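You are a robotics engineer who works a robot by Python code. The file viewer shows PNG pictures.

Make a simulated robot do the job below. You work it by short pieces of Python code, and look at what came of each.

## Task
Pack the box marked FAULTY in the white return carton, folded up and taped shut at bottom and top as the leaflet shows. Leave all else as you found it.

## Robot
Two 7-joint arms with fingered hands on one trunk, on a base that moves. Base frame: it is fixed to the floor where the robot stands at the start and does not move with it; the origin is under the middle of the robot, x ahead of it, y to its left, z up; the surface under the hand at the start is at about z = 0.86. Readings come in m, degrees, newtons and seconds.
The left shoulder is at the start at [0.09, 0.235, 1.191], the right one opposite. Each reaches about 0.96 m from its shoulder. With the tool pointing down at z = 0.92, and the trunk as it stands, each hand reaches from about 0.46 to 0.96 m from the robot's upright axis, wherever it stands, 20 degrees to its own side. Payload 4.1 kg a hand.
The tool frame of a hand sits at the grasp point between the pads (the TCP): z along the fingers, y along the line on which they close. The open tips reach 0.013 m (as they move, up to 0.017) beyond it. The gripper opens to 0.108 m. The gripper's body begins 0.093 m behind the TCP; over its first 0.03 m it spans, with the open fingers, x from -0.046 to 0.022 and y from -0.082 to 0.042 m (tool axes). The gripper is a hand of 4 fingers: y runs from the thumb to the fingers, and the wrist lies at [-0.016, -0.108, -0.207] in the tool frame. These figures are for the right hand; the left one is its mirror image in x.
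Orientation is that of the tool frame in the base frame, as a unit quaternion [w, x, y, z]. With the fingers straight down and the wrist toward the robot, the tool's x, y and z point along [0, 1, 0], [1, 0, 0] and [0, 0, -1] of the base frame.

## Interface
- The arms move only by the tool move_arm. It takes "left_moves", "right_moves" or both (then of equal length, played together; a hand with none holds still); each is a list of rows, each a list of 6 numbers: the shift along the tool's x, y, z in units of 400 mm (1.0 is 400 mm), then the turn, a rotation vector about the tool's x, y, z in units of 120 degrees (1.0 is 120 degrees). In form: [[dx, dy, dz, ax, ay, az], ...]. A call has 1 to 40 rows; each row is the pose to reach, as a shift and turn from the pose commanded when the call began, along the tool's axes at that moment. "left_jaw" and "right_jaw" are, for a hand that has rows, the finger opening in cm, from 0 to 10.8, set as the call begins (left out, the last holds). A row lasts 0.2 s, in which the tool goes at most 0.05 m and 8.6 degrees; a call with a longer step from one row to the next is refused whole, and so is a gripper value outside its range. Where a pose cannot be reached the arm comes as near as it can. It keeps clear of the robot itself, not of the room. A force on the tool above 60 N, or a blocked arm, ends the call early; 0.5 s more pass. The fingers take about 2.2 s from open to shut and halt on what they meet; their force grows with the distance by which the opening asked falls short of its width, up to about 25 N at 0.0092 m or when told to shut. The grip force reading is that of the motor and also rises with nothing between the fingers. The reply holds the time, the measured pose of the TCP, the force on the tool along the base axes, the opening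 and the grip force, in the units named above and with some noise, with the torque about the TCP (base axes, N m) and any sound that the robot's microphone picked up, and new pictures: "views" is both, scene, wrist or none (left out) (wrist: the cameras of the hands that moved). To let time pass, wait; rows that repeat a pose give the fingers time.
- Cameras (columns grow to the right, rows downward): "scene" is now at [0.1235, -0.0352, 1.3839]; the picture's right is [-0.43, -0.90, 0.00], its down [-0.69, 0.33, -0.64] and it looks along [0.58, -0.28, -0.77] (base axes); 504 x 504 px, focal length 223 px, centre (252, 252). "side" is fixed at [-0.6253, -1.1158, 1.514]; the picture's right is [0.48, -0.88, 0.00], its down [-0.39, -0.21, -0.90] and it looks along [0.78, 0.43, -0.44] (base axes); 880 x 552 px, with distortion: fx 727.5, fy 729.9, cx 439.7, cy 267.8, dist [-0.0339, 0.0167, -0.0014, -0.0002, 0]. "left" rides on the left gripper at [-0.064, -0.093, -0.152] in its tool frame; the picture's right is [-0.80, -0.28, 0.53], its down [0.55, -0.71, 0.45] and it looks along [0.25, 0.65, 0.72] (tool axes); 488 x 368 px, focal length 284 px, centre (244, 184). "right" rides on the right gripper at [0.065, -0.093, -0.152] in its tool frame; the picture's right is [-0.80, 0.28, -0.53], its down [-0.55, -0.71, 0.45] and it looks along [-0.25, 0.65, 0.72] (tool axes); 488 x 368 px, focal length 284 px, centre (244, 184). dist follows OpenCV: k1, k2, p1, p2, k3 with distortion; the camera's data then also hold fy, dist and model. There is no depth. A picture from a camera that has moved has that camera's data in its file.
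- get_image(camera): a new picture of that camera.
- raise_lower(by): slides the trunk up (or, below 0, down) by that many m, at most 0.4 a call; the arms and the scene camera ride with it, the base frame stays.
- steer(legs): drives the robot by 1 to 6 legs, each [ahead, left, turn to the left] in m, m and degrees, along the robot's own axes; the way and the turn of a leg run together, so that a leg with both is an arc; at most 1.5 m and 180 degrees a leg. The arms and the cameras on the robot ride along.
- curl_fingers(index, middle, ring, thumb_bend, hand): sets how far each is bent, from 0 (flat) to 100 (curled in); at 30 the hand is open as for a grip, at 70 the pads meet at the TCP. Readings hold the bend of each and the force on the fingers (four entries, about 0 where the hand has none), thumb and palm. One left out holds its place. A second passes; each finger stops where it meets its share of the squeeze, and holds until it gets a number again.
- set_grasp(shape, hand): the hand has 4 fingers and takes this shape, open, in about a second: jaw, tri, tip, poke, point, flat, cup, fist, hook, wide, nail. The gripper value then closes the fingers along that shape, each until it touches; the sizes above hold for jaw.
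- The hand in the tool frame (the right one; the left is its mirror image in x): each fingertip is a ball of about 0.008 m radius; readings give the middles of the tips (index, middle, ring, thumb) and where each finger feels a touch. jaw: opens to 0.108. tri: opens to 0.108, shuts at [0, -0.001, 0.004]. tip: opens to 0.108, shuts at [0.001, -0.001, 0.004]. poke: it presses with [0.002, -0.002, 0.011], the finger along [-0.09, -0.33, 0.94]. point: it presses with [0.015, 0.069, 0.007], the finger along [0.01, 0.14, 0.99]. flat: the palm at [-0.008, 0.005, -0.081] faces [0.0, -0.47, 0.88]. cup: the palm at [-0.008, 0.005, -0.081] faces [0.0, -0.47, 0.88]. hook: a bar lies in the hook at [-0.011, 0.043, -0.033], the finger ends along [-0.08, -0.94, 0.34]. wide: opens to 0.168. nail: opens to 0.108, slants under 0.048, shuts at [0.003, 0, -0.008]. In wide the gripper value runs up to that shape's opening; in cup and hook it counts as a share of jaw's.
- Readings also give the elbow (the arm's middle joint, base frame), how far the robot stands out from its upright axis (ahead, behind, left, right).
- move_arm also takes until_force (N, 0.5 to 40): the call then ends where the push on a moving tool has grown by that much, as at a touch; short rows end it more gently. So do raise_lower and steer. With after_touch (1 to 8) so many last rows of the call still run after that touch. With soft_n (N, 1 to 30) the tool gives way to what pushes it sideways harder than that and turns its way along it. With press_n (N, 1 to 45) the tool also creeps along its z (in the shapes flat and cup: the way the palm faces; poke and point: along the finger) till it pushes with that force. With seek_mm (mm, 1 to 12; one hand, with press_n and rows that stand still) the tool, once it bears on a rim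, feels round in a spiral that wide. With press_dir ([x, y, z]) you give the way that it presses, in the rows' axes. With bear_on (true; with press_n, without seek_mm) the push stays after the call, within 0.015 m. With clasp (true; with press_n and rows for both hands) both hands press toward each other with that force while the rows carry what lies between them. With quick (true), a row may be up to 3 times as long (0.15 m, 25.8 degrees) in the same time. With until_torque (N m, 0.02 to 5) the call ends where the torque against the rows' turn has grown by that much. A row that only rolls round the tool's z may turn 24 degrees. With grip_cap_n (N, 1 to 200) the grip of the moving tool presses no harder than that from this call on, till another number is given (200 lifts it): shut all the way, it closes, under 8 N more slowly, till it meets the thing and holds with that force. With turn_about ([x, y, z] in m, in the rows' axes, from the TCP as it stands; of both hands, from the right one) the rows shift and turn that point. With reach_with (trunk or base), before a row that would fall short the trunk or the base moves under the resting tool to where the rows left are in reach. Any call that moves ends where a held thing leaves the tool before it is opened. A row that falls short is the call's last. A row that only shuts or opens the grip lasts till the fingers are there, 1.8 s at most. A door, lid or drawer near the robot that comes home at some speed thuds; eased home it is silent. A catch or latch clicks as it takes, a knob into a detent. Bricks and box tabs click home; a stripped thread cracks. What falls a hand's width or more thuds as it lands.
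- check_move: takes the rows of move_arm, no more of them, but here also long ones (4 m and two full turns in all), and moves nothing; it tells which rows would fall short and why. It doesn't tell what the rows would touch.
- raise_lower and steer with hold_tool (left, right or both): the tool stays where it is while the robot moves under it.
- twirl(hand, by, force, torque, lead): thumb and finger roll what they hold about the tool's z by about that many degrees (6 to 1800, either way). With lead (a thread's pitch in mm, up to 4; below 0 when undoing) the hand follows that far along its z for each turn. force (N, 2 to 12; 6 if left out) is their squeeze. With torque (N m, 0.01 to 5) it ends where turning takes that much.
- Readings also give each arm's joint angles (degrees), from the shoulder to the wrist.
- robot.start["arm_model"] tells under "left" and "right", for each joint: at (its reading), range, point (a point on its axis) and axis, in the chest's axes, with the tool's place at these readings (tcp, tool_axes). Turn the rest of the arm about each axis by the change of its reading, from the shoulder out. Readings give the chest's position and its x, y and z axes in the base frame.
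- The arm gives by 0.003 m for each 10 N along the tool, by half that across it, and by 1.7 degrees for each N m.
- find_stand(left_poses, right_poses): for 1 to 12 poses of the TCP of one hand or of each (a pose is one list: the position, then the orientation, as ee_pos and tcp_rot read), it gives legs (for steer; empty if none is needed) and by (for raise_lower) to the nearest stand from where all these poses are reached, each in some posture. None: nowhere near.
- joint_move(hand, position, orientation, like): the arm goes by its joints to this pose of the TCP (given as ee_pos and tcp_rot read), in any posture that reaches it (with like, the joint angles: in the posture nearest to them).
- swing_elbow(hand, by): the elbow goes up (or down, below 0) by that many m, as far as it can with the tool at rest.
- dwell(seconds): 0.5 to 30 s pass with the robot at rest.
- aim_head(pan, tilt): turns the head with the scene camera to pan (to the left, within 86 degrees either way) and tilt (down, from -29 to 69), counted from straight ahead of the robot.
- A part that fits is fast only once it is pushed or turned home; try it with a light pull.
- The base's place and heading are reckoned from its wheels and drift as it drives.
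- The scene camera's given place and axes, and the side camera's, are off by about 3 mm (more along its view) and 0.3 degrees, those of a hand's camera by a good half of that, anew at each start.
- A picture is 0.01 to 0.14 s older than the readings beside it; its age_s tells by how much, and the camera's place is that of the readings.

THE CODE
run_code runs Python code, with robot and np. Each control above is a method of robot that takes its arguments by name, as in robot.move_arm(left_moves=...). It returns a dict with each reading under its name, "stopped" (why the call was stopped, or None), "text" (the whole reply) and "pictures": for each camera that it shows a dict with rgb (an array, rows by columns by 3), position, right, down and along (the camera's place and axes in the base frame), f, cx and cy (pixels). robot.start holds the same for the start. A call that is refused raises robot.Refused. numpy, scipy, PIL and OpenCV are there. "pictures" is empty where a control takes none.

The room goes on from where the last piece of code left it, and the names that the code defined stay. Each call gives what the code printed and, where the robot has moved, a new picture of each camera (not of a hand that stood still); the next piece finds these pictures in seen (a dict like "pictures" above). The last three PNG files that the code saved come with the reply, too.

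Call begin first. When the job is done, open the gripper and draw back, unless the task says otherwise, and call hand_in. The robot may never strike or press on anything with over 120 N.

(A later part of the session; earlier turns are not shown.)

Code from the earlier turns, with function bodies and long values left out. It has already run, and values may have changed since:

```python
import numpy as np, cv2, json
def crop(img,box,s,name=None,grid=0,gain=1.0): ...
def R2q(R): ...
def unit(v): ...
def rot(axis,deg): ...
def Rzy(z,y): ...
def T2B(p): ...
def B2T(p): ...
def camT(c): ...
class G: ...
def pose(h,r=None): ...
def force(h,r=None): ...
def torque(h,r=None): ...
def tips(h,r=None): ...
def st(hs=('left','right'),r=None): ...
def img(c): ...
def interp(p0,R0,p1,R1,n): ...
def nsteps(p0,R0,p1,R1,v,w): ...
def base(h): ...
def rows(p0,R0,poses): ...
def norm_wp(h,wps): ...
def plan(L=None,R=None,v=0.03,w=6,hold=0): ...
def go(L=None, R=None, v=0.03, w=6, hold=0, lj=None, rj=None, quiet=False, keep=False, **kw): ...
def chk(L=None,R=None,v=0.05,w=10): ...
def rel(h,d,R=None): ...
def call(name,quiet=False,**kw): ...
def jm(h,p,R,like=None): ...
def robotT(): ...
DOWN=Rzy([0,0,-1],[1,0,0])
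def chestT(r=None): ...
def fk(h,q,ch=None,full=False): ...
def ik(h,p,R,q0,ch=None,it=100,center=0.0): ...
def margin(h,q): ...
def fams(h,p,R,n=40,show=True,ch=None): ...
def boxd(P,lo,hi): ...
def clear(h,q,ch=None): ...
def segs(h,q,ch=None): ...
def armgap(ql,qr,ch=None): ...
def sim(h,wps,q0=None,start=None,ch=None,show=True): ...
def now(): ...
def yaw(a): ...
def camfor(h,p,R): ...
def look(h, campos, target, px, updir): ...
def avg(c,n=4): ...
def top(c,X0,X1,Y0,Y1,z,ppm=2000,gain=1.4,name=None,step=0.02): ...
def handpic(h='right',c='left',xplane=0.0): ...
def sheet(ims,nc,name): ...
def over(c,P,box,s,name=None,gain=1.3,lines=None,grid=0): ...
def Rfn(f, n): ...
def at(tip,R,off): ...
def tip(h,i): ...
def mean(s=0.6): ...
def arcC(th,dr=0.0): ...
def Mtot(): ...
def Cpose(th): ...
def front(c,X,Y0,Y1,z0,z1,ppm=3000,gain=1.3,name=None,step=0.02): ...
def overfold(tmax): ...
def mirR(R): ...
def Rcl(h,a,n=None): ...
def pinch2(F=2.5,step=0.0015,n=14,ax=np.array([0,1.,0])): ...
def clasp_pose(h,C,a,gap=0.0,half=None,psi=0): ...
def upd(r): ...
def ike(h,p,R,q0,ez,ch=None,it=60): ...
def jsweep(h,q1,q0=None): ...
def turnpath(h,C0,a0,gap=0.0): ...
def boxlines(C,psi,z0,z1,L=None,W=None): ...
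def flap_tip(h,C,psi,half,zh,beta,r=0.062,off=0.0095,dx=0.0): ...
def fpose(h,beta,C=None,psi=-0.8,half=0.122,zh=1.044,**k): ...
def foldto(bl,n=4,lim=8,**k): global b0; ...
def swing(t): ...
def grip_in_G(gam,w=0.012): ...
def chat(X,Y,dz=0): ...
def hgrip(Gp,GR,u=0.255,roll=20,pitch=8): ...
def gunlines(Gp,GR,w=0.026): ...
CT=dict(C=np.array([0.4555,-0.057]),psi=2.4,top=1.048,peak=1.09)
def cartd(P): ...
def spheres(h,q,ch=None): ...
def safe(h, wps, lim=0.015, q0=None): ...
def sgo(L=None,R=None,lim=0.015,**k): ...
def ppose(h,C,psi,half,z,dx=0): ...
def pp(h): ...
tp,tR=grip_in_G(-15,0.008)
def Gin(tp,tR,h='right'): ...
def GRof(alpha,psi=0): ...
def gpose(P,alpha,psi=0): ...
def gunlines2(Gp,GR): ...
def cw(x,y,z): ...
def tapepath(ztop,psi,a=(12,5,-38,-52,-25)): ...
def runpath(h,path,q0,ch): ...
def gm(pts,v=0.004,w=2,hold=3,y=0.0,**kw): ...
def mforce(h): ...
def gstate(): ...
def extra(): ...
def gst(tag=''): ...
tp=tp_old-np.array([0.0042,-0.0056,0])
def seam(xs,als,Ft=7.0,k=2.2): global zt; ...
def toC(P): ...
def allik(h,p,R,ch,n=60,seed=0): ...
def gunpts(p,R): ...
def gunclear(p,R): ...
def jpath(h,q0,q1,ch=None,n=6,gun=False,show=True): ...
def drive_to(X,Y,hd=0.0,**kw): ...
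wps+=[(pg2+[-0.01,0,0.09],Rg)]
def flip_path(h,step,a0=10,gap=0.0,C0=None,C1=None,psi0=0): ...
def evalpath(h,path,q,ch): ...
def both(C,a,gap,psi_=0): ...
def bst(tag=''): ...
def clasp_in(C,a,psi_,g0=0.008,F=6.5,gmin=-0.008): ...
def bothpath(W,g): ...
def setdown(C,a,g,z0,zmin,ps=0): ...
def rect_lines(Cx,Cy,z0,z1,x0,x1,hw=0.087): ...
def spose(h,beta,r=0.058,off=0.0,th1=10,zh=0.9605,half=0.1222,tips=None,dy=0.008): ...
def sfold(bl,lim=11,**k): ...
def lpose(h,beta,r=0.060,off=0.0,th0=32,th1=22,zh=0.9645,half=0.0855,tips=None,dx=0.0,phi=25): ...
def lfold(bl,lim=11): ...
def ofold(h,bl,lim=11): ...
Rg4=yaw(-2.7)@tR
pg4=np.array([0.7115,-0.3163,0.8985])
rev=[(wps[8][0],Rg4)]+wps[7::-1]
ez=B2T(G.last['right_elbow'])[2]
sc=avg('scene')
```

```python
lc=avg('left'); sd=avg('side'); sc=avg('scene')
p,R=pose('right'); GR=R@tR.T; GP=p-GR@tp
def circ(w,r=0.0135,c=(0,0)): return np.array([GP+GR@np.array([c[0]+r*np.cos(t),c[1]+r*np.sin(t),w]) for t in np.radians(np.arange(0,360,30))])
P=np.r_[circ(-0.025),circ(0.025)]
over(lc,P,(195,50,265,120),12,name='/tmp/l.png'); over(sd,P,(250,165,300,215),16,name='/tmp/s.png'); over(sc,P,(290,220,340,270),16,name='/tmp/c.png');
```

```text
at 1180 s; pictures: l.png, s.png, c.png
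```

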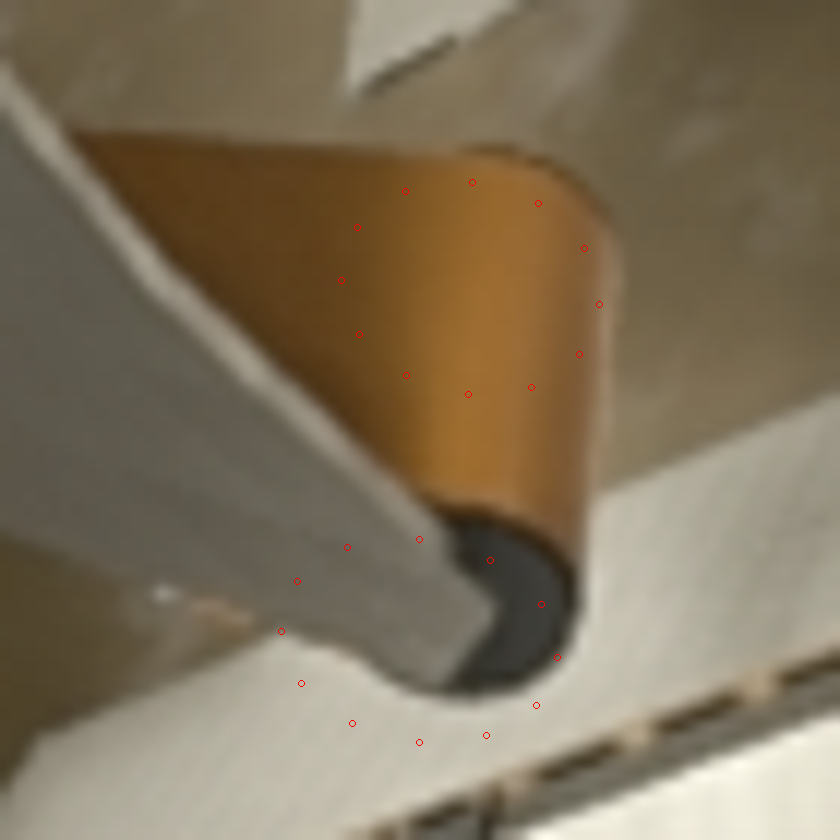

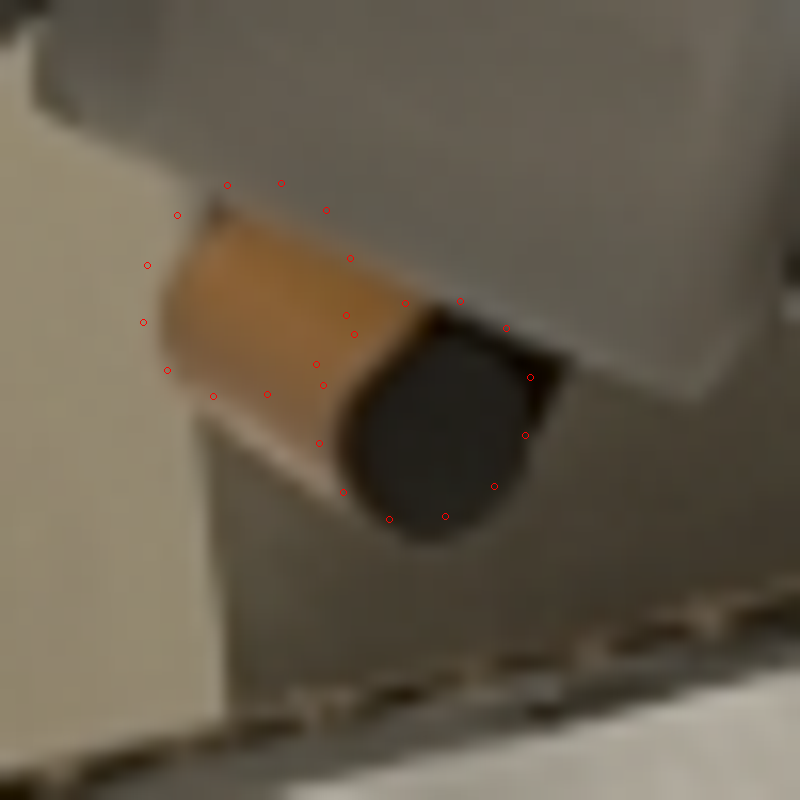

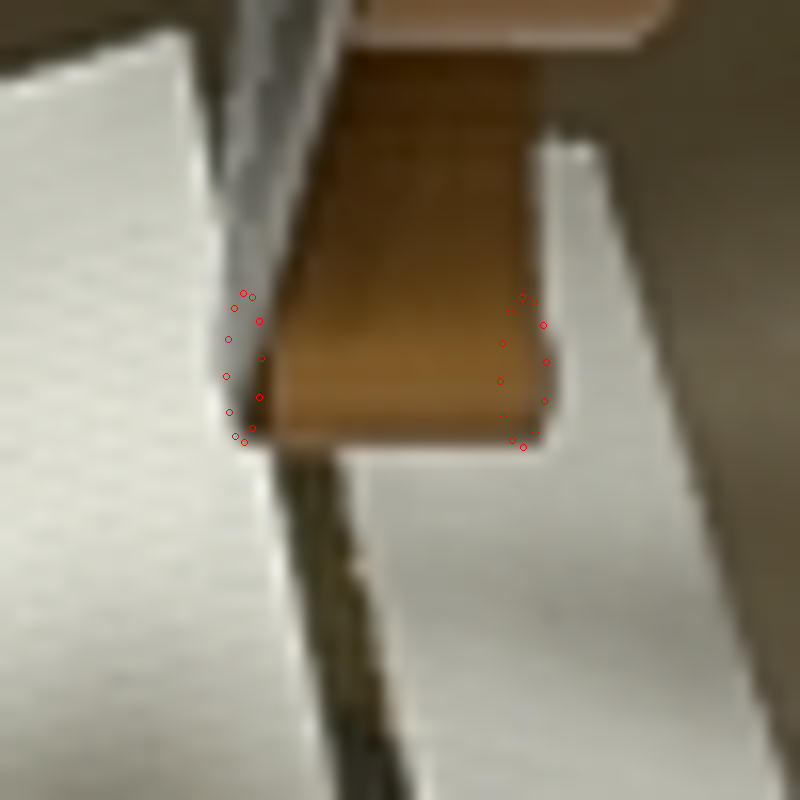

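```python
CT['C']=np.array([0.4285,-0.0435]); psi=0.0; CT['psi']=0.0
gm([(0.06,1.04,3),(0.165,1.035,12)],v=0.02,w=4); print(G.last['right_joint angles'],B2T(G.last['right_elbow']).round(3))
ez=B2T(G.last['right_elbow'])[2]
if abs(ez-1.22)>0.015:
    call('swing_elbow',quiet=True,hand='right',by=float(1.22-ez)); print(G.last['right_joint angles'],B2T(G.last['right_elbow']).round(3)); G.cmd['right']=None
RLh=yaw(-90)@DOWN
wl=[(cw(-0.085,0.10,1.06),yaw(-80)@DOWN),(cw(-0.088,0,1.04),RLh)]
sim('left',wl+[(cw(-0.088,0,0.972),RLh)])
go(L=wl,v=0.02,w=5,keep=True,quiet=True); now()
go(L=(cw(-0.088,0,0.978),RLh),v=0.004,keep=True,until_force=11,quiet=True,hold=3); print(G.last['stopped'],mforce('left'))
for i in range(7):
    go(L=rel('left',[0,0,-0.0015]),keep=True,hold=3,quiet=True)
    F=mforce('left'); print(G.cmd['left'][0],F.round(1),G.last['left_finger forces'],tips('left')[:,2])
    if F[2]>13: break
lc=avg('left'); top(lc,0.28,0.58,-0.16,0.07,0.9625,ppm=3000,name='/tmp/t1.png',gain=1.0);
```

```text
[ 0.165  1.035 12.   ] t1184.7 rl [0.1667 0.0038 1.0335] a 11.8 F [-0.  -0.1 -0.3] Tq [-0.03 -0.08 -0.01] | L [-0.1 -0.1  0.1] op 0.0926  
[50.1, 42.1, -26.6, 69.2, 107.8, -47.0, 58.7] [ 0.226 -0.306  1.165]
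[57.1, 49.4, -44.9, 67.2, 128.6, -38.4, 50.1] [ 0.234 -0.327  1.217]
left q [ 64.  34. -64. 123.  64. -65.  18.] margin 13 err 0.0 clear (0.121, 'lwall', 'fore') elb [0.28 0.5  1.2 ]
left q [ 69.  21. -68. 109.  68. -62.   9.] margin 25 err 0.0 clear (0.1, 'carton', 'hand') elb [0.31 0.4  1.2 ]
left q [ 64.  19. -73. 105.  63. -57.   6.] margin 37 err 0.0 clear (0.032, 'carton', 'hand') elb [0.29 0.4  1.17]
clear [('left', (0.101, 'carton', 'hand')), ('right', (0.11, 'leaflet', 'fore'))] gap 0.157
None [-0.2389  0.0681  5.63  ]
[ 0.3405 -0.0435  0.9765] [-0.7 -0.   6.7] [1.3, 1.8, 0.1, 0.0, 2.6, 0.1] [0.9757 0.9756 0.9788 0.9767]
[ 0.3405 -0.0435  0.975 ] [-0.5  0.4  6. ] [2.7, 0.0, 0.1, 0.0, 3.6, 0.1] [0.9724 0.9724 0.9758 0.9745]
[ 0.3405 -0.0435  0.9735] [-0.3 -0.4  9.3] [2.6, 0.7, 0.0, 0.0, 5.8, 0.0] [0.9725 0.9728 0.9757 0.973 ]
[ 0.3405 -0.0435  0.972 ] [ 1.7 -0.3 11.1] [2.8, 0.5, 0.1, 0.0, 7.4, 0.0] [0.9712 0.9725 0.9754 0.9728]
[ 0.3405 -0.0435  0.9705] [-0.1 -0.4 13.3] [2.7, 0.6, 0.1, 0.1, 10.0, 0.0] [0.9711 0.9723 0.9752 0.9727]
at 1200 s; pictures: scene, right, left, side, t1.png
```

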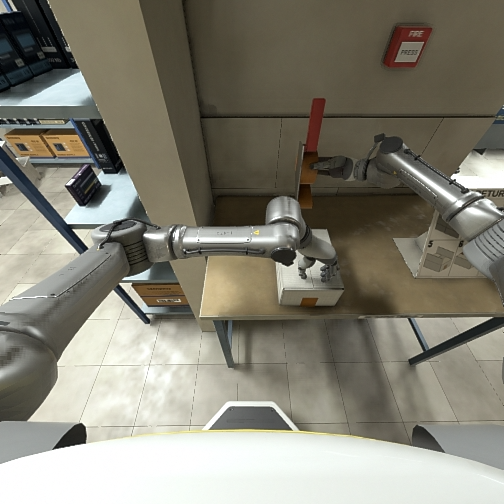

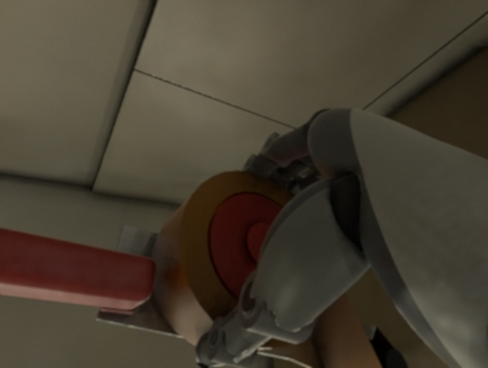

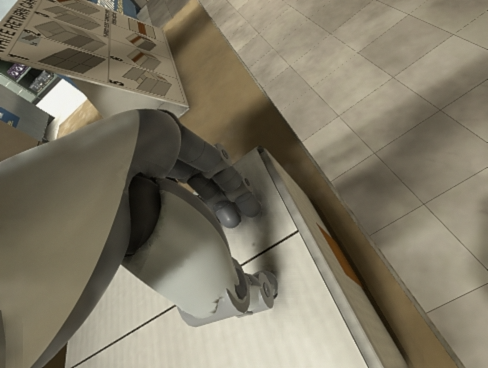

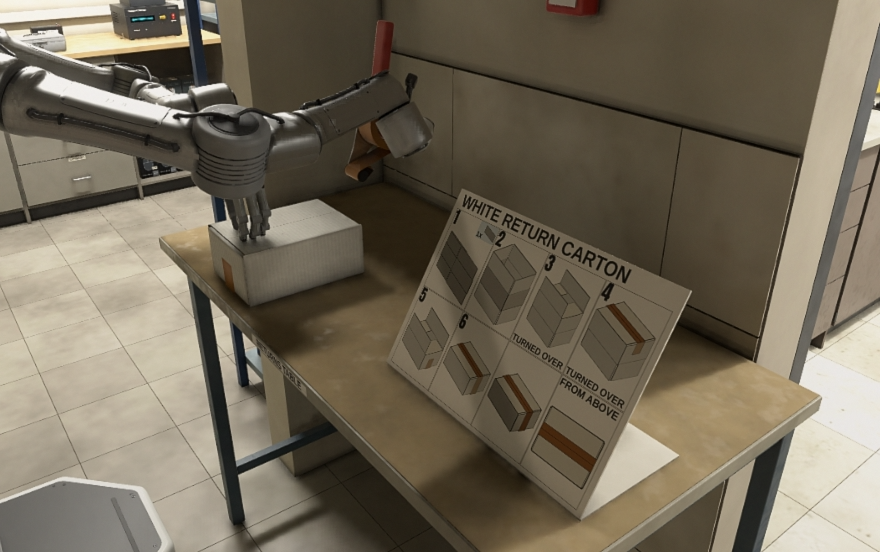

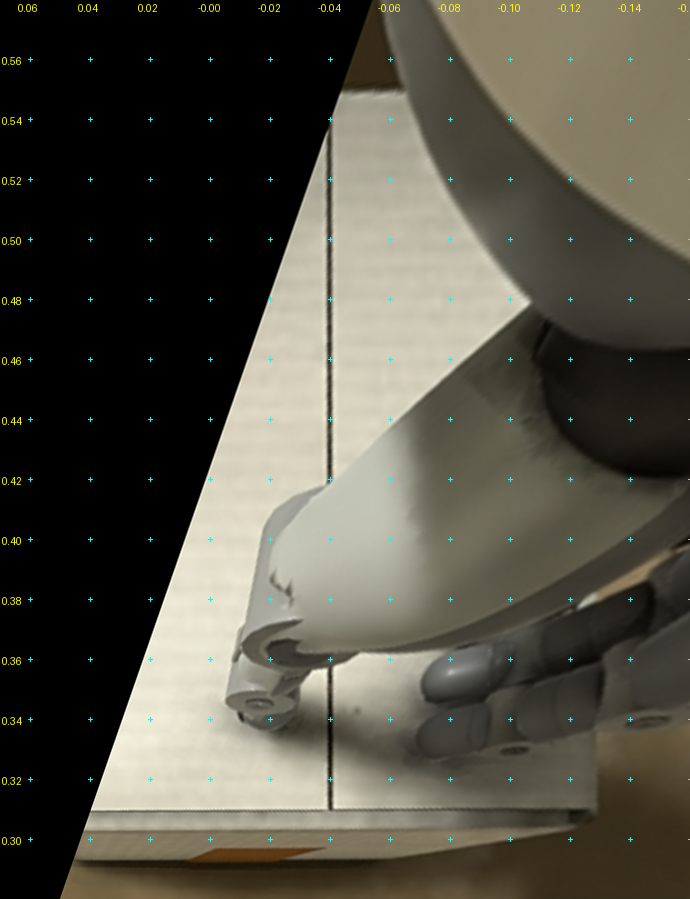

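```python
CT['C']=np.array([0.4293,-0.0405]); CT['psi']=0.1; psi=0.1
z0=0.911
sim('right',[gpose(cw(0.162,0,z0),12,psi),gpose(cw(0.136,0,z0),12,psi)])
gm([(0.162,1.0,12),(0.162,z0,12)],v=0.012,until_force=5); now()
gm([(0.146,z0,12)],until_force=4)
x=0.146
while x>0.124:
    x-=0.002
    gm([(x,z0,12)],hold=4)
    if gstate()[2][0]>4.8: break
xw=x
```

```text
right q [ 49.  36. -31.  50. 121. -48.  35.] margin 38 err 0.0 clear (0.072, 'carton', 'hand') elb [ 0.24 -0.27  1.14]
right q [ 44.  39. -32.  62. 119. -43.  40.] margin 45 err 0.0 clear (0.055, 'carton', 'hand') elb [ 0.21 -0.3   1.13]
[ 0.162  0.911 12.   ] t1205.6 rl [ 0.1602 -0.0003  0.9107] a 12.3 F [ 0.   0.1 -0.2] Tq [-0.03 -0.08 -0.05] | L [-0.2 -0.4 13.2] op 0.0926  
clear [('left', (0.04, 'carton', 'hand')), ('right', (0.071, 'carton', 'hand'))] gap 0.129
[ 0.146  0.911 12.   ] t1207.5 rl [0.1447 0.0001 0.9102] a 12.3 F [-0.2 -0.2 -0.1] Tq [-0.03 -0.03 -0.03] | L [-0.2 -0.4 13.3] op 0.0926  
[ 0.144  0.911 12.   ] t1209.0 rl [ 0.1434 -0.0003  0.9105] a 12.3 F [-0.   0.  -0.3] Tq [-0.07 -0.06 -0.02] | L [ 0.2 -0.3 13.1] op 0.0926  
[ 0.142  0.911 12.   ] t1210.5 rl [ 0.1413 -0.0015  0.9109] a 12.3 F [-0.1 -0.2 -0.3] Tq [-0.04  0.    0.  ] | L [-0.1  0.  13. ] op 0.0926  
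[ 0.14   0.911 12.   ] t1212.0 rl [ 0.1387 -0.001   0.9108] a 12.3 F [ 0.1 -0.3 -0.6] Tq [-0.06 -0.08  0.01] | L [ 0.  -0.3 13. ] op 0.0926  
[ 0.138  0.911 12.   ] t1213.5 rl [ 0.1374 -0.0005  0.9112] a 12.3 F [ 0.  -0.3 -0.3] Tq [-0.05 -0.07  0.02] | L [-0.5 -0.5 13.1] op 0.0926  
[ 0.136  0.911 12.   ] t1215.0 rl [ 0.1353 -0.0009  0.9108] a 12.0 F [ 1.8  0.1 -0. ] Tq [-0.04 -0.24 -0.04] | L [-0.7 -0.5 13. ] op 0.0927  
[ 0.134  0.911 12.   ] t1216.5 rl [ 0.1349 -0.0006  0.9113] a 11.6 F [4.  0.2 0.2] Tq [-0.04 -0.4  -0.09] | L [-0.8 -0.1 13.4] op 0.0931  ['heard: rip']
[ 0.132  0.911 12.   ] t1218.0 rl [0.1346 0.0014 0.9105] a 11.1 F [ 6.7 -0.3  0.7] Tq [-0.04 -0.63 -0.07] | L [-1.2 -0.  13.4] op 0.0931
at 1218 s; pictures: scene, right, side
```

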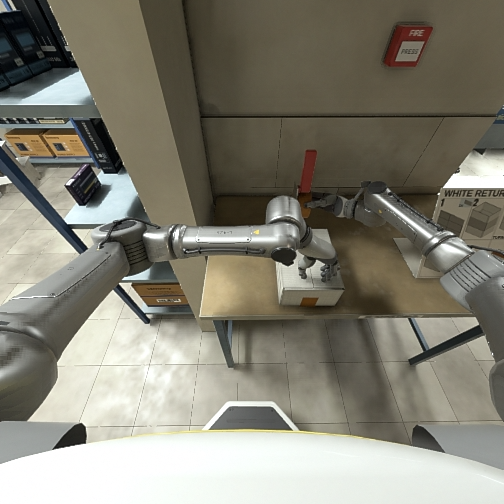

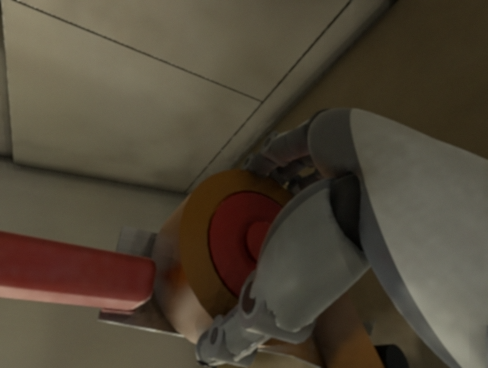

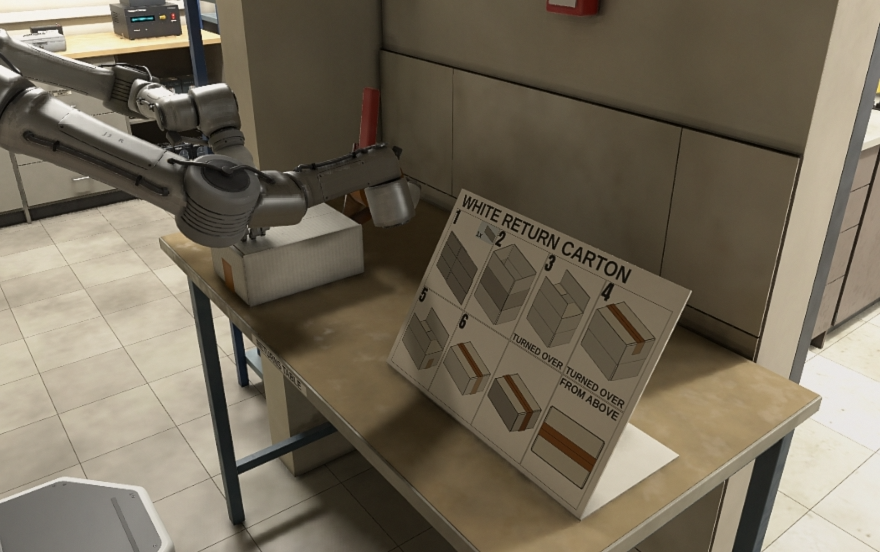

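```python
for z in (0.920,0.930,0.940,0.950,0.956):
    gm([(0.1325,z,12)],v=0.002,hold=3)
    if np.linalg.norm(gstate()[2])>11: break
def follow(x,z,a,n0,stop,Ft=6.0,ds=0.003,N=16,da=0.0):
    n=np.array(n0,float)
    for i in range(N):
        F=gstate()[2]; f=np.array([F[0],F[2]]); m=np.linalg.norm(f)
        if m>15: print('HALT'); break
        if m>2.0: n=unit(0.25*n+0.75*f/m)
        else: n=unit(n+0.35*np.array([-n[1],n[0]]))
        t=np.array([-n[1],n[0]])
        d=t*ds*(1 if m<9 else 0.5)+n*np.clip((m-Ft)/1.6,-2.0,3.0)*1e-3
        x+=d[0]; z+=d[1]; a+=da
        gm([(x,z,a)],v=0.002,hold=3)
        if G.last['stopped'] or stop(x,z): break
    return x,z,a
x,z,a=follow(0.1325,0.956,12,[1,0],lambda x,z:x<0.113,da=-0.25)
sd=avg('side'); crop(sd['rgb'],(280,140,420,280),6,name='/tmp/s.png',gain=1.5);
```

```text
[ 0.1325  0.92   12.    ] t1220.1 rl [0.1339 0.0004 0.919 ] a 11.0 F [ 5.8  0.2 -0.4] Tq [-0.1  -0.66 -0.13] | L [-1.4 -0.2 13.5] op 0.0933  ['heard: snap, rip, snap, rip']
[ 0.1325  0.93   12.    ] t1222.2 rl [ 0.1344 -0.0012  0.9278] a 11.1 F [ 5.4  0.1 -1.2] Tq [-0.06 -0.66 -0.11] | L [-1.1 -0.3 13.4] op 0.0932  ['heard: rip']
[ 0.1325  0.94   12.    ] t1224.3 rl [ 0.1346 -0.0019  0.9384] a 11.1 F [ 5.5  0.2 -0.8] Tq [-0.06 -0.66 -0.12] | L [-1.4 -0.2 13.6] op 0.0933  
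[ 0.1325  0.95   12.    ] t1226.4 rl [ 0.1348 -0.0009  0.9493] a 11.0 F [ 6.2  0.2 -0.5] Tq [-0.05 -0.69 -0.1 ] | L [-1.2 -0.3 13.7] op 0.0933  ['heard: rip']
[ 0.1325  0.956  12.    ] t1228.1 rl [ 0.1348 -0.      0.9542] a 11.1 F [ 5.4 -0.  -0.4] Tq [-0.05 -0.65 -0.09] | L [-1.3  0.  13.2] op 0.0933  
[ 0.1323  0.959  11.75  ] t1229.6 rl [ 0.1342 -0.0005  0.9574] a 11.0 F [ 5.5  0.1 -0.4] Tq [-0.   -0.6  -0.12] | L [-0.9  0.1 13.4] op 0.0933  
[ 0.1322  0.962  11.5   ] t1231.1 rl [ 0.1347 -0.0015  0.9628] a 10.9 F [ 5.9 -0.1  1.1] Tq [-0.02 -0.56 -0.14] | L [-0.9 -0.2 13.4] op 0.0933  
[ 0.1318  0.965  11.25  ] t1232.6 rl [ 0.1318 -0.0005  0.9665] a 11.1 F [2.7 0.2 2.6] Tq [ 0.01 -0.08 -0.06] | L [ 0.2 -0.7 13.2] op 0.0933  ['heard: rip']
[ 0.129   0.9667 11.    ] t1234.1 rl [0.1288 0.     0.969 ] a 11.4 F [ 2.7 -0.1  3.5] Tq [-0.02 -0.01 -0.05] | L [-0.2 -0.5 13.4] op 0.0933  
[ 0.1261  0.9679 10.75  ] t1235.6 rl [ 0.1269 -0.0014  0.9695] a 10.6 F [3.7 0.4 3. ] Tq [-0.03 -0.16 -0.09] | L [-0.4 -0.3 13. ] op 0.0933  
[ 0.1235  0.9697 10.5   ] t1237.1 rl [0.1237 0.001  0.9724] a 10.6 F [ 5.  -0.1  4.9] Tq [-0.02 -0.11 -0.02] | L [-0.5 -0.4 13.3] op 0.0933  
[ 0.1219  0.9723 10.25  ] t1238.6 rl [ 0.1204 -0.0009  0.9731] a 10.7 F [1.7 0.2 3.4] Tq [-0.04  0.11  0.03] | L [ 0.  -0.7 13. ] op 0.0933  
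[ 0.1186  0.9726 10.    ] t1240.1 rl [ 0.1178 -0.0005  0.9737] a 10.7 F [0.4 0.2 4. ] Tq [-0.05  0.25  0.  ] | L [ 0.1 -1.1 12.7] op 0.0933  
[0.1154 0.9721 9.75  ] t1241.6 rl [ 0.1125 -0.      0.9736] a 10.8 F [0.4 0.  4.4] Tq [-0.12  0.29  0.  ] | L [ 0.2 -0.6 12.6] op 0.0933  
[0.1123 0.9714 9.5   ] t1243.1 rl [ 0.1101 -0.0005  0.974 ] a 10.3 F [0.2 0.4 4.6] Tq [-0.05  0.3   0.  ] | L [ 0.1 -0.5 12.4] op 0.0933
at 1243 s; pictures: scene, right, side, s.png
```

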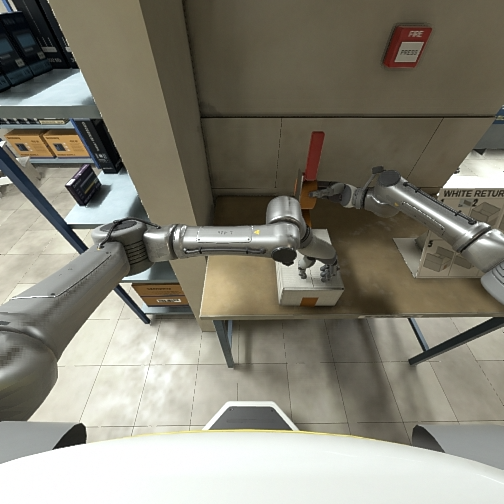

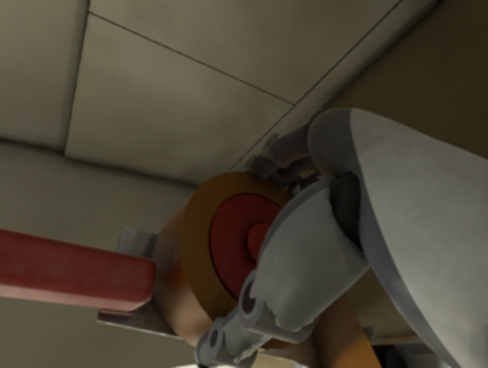

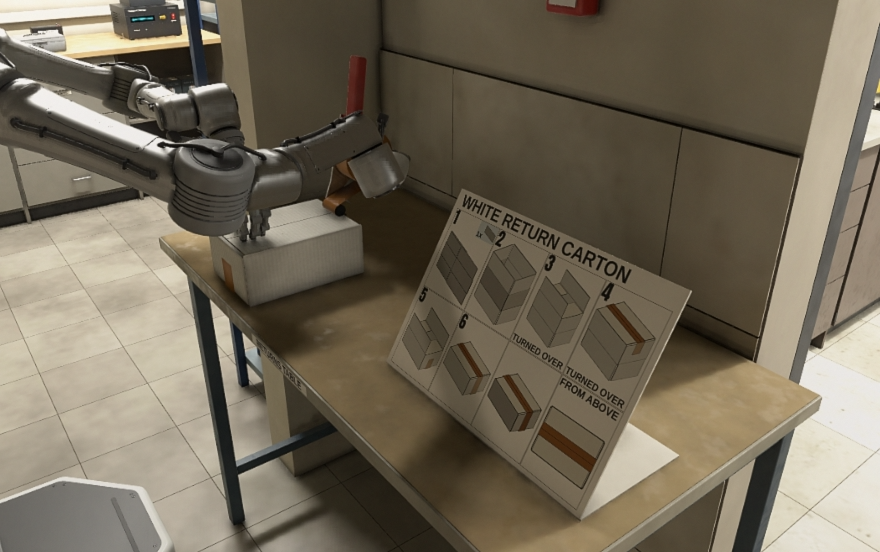

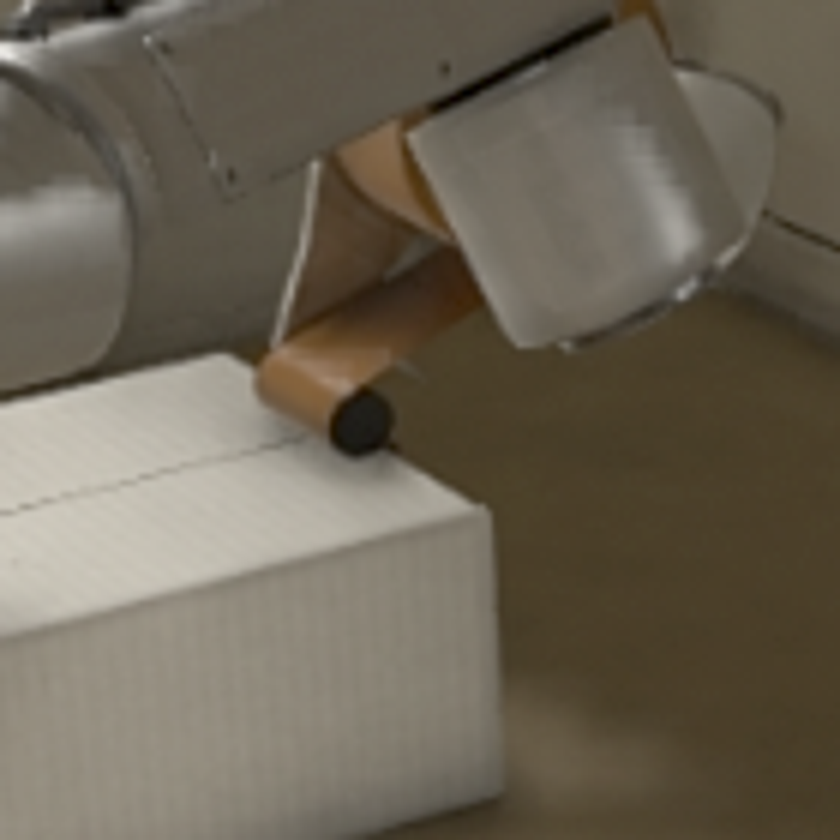

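```python
zt=0.9700
ok=seam([0.110,0.098,0.085,0.070,0.055,0.040,0.025,0.010],[9.3,8.8,8.2,7.6,7,6.5,6,5.5],Ft=8.5)
now()
sd=avg('side'); crop(sd['rgb'],(250,140,390,280),6,name='/tmp/s.png',gain=1.5)
lc=avg('left'); top(lc,0.28,0.58,-0.16,0.07,0.9625,ppm=3000,name='/tmp/t1.png',gain=1.0);
```

```text
[0.11 0.97 9.3 ] t1244.4 rl [ 0.1065 -0.0007  0.9733] a 10.3 F [ 0.5 -0.2  7.5] Tq [-0.09  0.51  0.03] | L [ 0.6 -0.7 12.4] op 0.0933  
[0.098  0.9695 8.8   ] t1246.5 rl [ 0.0943 -0.0001  0.973 ] a 10.2 F [ 0.7 -0.   8.7] Tq [-0.05  0.58  0.02] | L [ 0.6 -0.9 12.6] op 0.0934  ['heard: rip']
[0.085  0.9696 8.2   ] t1248.6 rl [ 0.0814 -0.0017  0.9729] a 9.6 F [ 0.8 -0.   7.9] Tq [-0.09  0.57  0.02] | L [ 0.4 -0.8 12.2] op 0.0935  
[0.07   0.9693 7.6   ] t1250.9 rl [ 0.0666 -0.001   0.9742] a 8.7 F [ 0.6 -0.3  8.5] Tq [-0.11  0.53 -0.04] | L [ 0.2 -0.7 12.6] op 0.0935  ['heard: rip']
[0.055  0.9693 7.    ] t1253.2 rl [ 0.0534 -0.0023  0.9725] a 8.0 F [ 0.8 -0.1  9.3] Tq [-0.09  0.54  0.01] | L [ 0.5 -0.9 12.3] op 0.0935  ['heard: rip']
[0.04   0.9697 6.5   ] t1255.5 rl [ 0.0376 -0.0008  0.9733] a 7.9 F [0.8 0.2 8.3] Tq [-0.1   0.47  0.  ] | L [ 0.3 -0.5 12.5] op 0.0939  ['heard: rip']
[0.025  0.9696 6.    ] t1257.8 rl [ 0.0212 -0.0013  0.9732] a 7.3 F [1.  0.2 8.2] Tq [-0.07  0.46 -0.01] | L [ 0.8 -0.6 12.7] op 0.0939  ['heard: rip']
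[0.01   0.9695 5.5   ] t1260.1 rl [ 0.0073 -0.0006  0.9732] a 6.4 F [1.  0.1 8.2] Tq [-0.07  0.5  -0.03] | L [ 0.6 -0.7 12.9] op 0.0939  
clear [('left', (0.039, 'carton', 'hand')), ('right', (0.065, 'carton', 'hand'))] gap 0.102
at 1260 s; pictures: scene, right, side, s.png, t1.png
```

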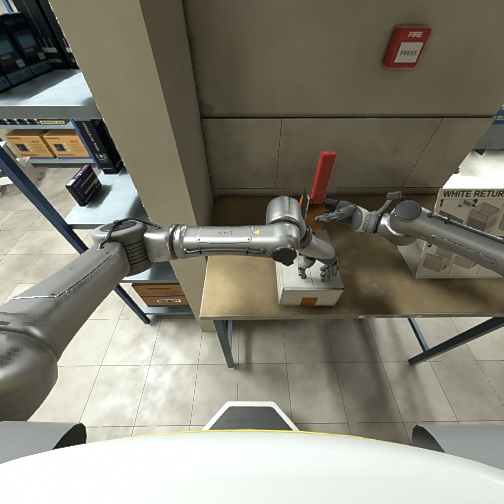

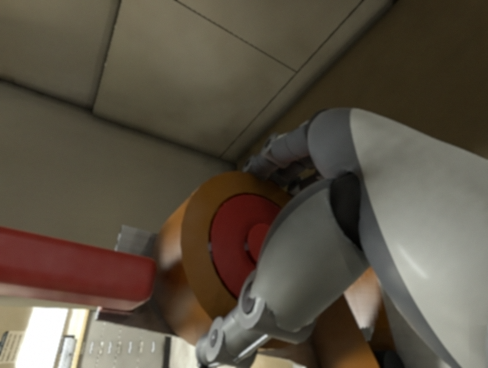

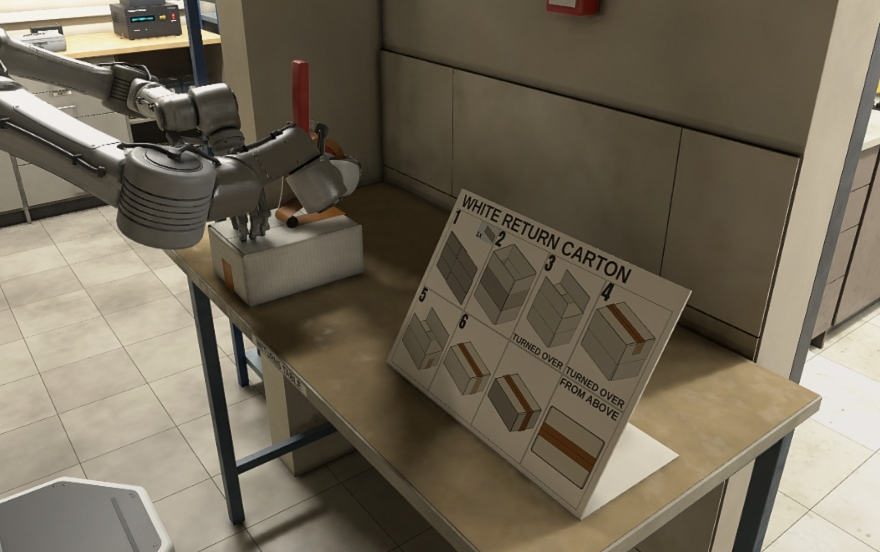

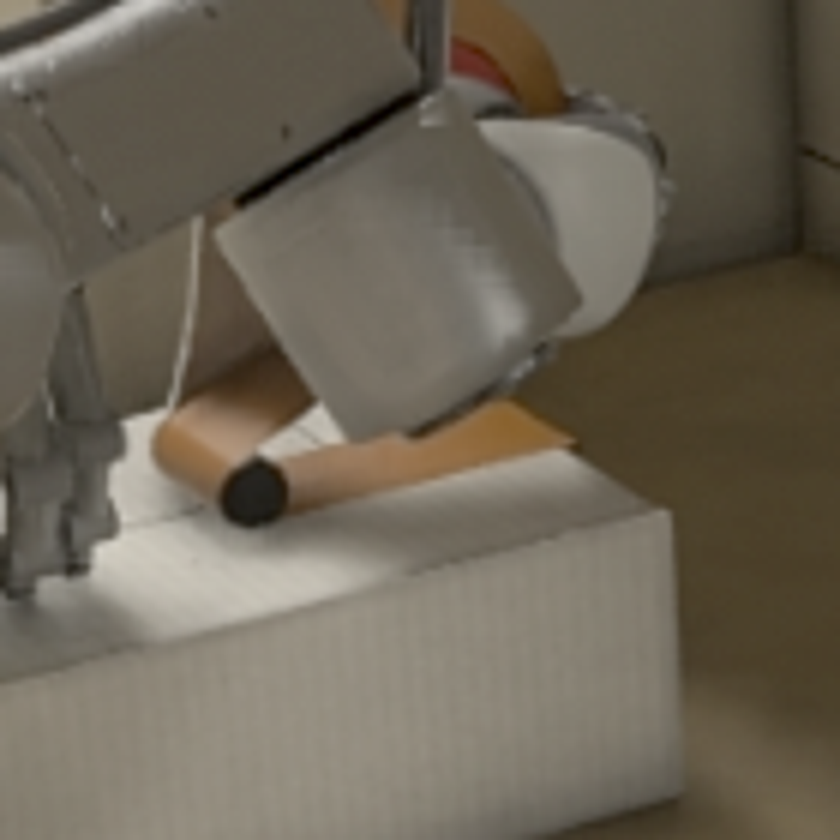

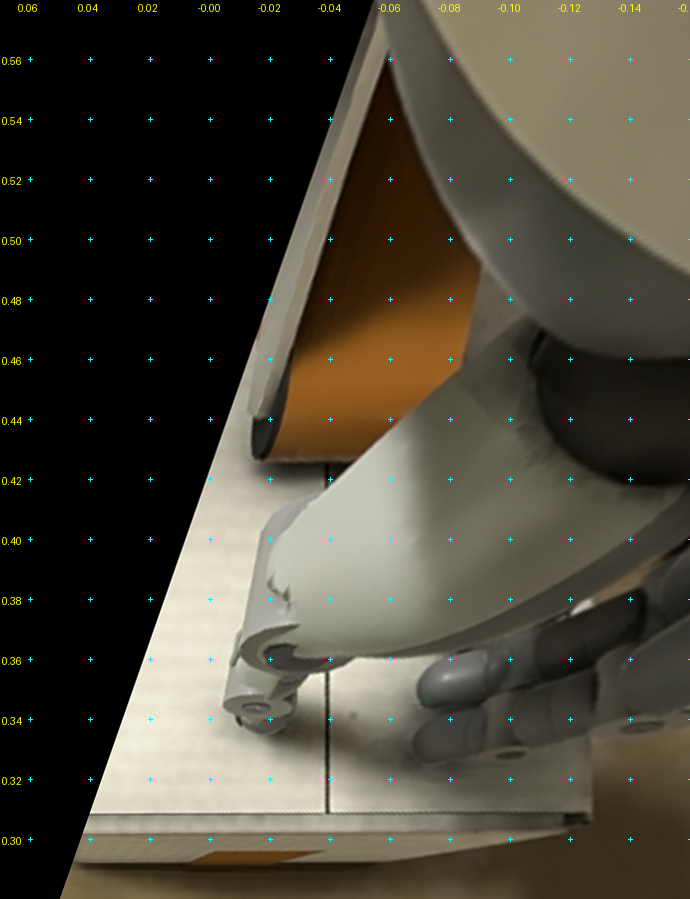

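```python
go(L=rel('left',[0,0,0.012]),v=0.002,keep=True,hold=2,quiet=True); gst('lifted')
wp=[(cw(-0.088,0,1.0),RLh),(cw(-0.06,0.155,1.01),RLh)]
sim('left',wp)
go(L=wp,v=0.015,keep=True,quiet=True); gst('left away'); now()
CT['C']=np.array([0.4285,-0.040])
ok=seam([-0.005,-0.020,-0.035,-0.050,-0.062,-0.074,-0.086,-0.096],[2,-2,-6,-11,-18,-25,-32,-39],Ft=8.5)
now(); print(G.last['right_joint angles'])
sc=avg('scene'); crop(sc['rgb'],(240,170,400,330),6,name='/tmp/c.png',gain=1.2);
```

```text
lifted t1262.2 rl [ 0.007  -0.0005  0.9732] a 6.5 F [ 1.  -0.   9.1] Tq [-0.12  0.55  0.04] | L [ 0.4 -0.2 -0.1] op 0.0933  
left q [ 65.  20. -69. 107.  65. -60.   6.] margin 37 err 0.0 clear (0.06, 'carton', 'hand') elb [0.29 0.4  1.17]
left q [ 60.  41. -65. 118.  76. -59.  -6.] margin 26 err 0.0 clear (0.063, 'carton', 'hand') elb [0.26 0.54 1.2 ]
left away t1265.5 rl [ 0.007  -0.0005  0.9731] a 6.5 F [1.  0.3 9.7] Tq [-0.08  0.58  0.01] | L [-0.2  0.  -0.2] op 0.0932  
clear [('left', (0.073, 'lwall', 'fore')), ('right', (0.065, 'carton', 'hand'))] gap 0.223
[-0.005   0.9693  2.    ] t1268.2 rl [-0.0089 -0.0018  0.9719] a 3.3 F [ 0.7 -0.1 10.9] Tq [-0.12  0.63  0.02] | L [-0.1 -0.   0.1] op 0.0933  ['heard: rip']
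[-0.02    0.9704 -2.    ] t1270.9 rl [-0.0228 -0.0013  0.9747] a -0.9 F [ 0.6  0.1 10.4] Tq [-0.07  0.5   0.  ] | L [-0.3  0.1 -0.1] op 0.0932  ['heard: rip']
[-0.035   0.9713 -6.    ] t1273.6 rl [-0.0374 -0.0012  0.9757] a -5.1 F [-0.2 -0.   7.4] Tq [-0.1   0.3   0.01] | L [ 0.2 -0.3  0.2] op 0.0932  ['heard: rip']
[ -0.05     0.9708 -11.    ] t1276.5 rl [-0.052  -0.0017  0.9747] a -10.4 F [ 0.8 -0.2 13.5] Tq [-0.06  0.31  0.03] | L [-0.  -0.1 -0.2] op 0.0932  
[ -0.062   0.973 -18.   ] t1279.6 rl [-0.0624 -0.0011  0.976 ] a -17.7 F [0.8 0.4 7.2] Tq [-0.02  0.04 -0.01] | L [-0.2 -0.1  0.1] op 0.0933  ['heard: rip']
[ -0.074    0.9725 -25.    ] t1282.7 rl [-0.0755  0.0004  0.9749] a -24.6 F [ 0.5 -0.   8.5] Tq [-0.05 -0.08 -0.01] | L [ 0.3  0.  -0. ] op 0.0933  
[ -0.086    0.9725 -32.    ] t1285.8 rl [-0.0864  0.0005  0.9753] a -32.3 F [0.4 0.2 9.8] Tq [ 0.01 -0.28  0.02] | L [-0.4  0.2 -0.1] op 0.0936  ['heard: rip']
[ -0.096   0.973 -39.   ] t1288.7 rl [-0.0964  0.0004  0.9756] a -39.4 F [0.8 0.1 9.8] Tq [ 0.05 -0.31 -0.03] | L [-0.   0.2  0.2] op 0.0936  
clear [('left', (0.073, 'lwall', 'fore')), ('right', (0.077, 'carton', 'hand'))] gap 0.204
[-11.2, 40.3, 1.6, 128.3, 130.1, -33.3, -6.8]
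at 1289 s; pictures: scene, right, left, side, c.png
```

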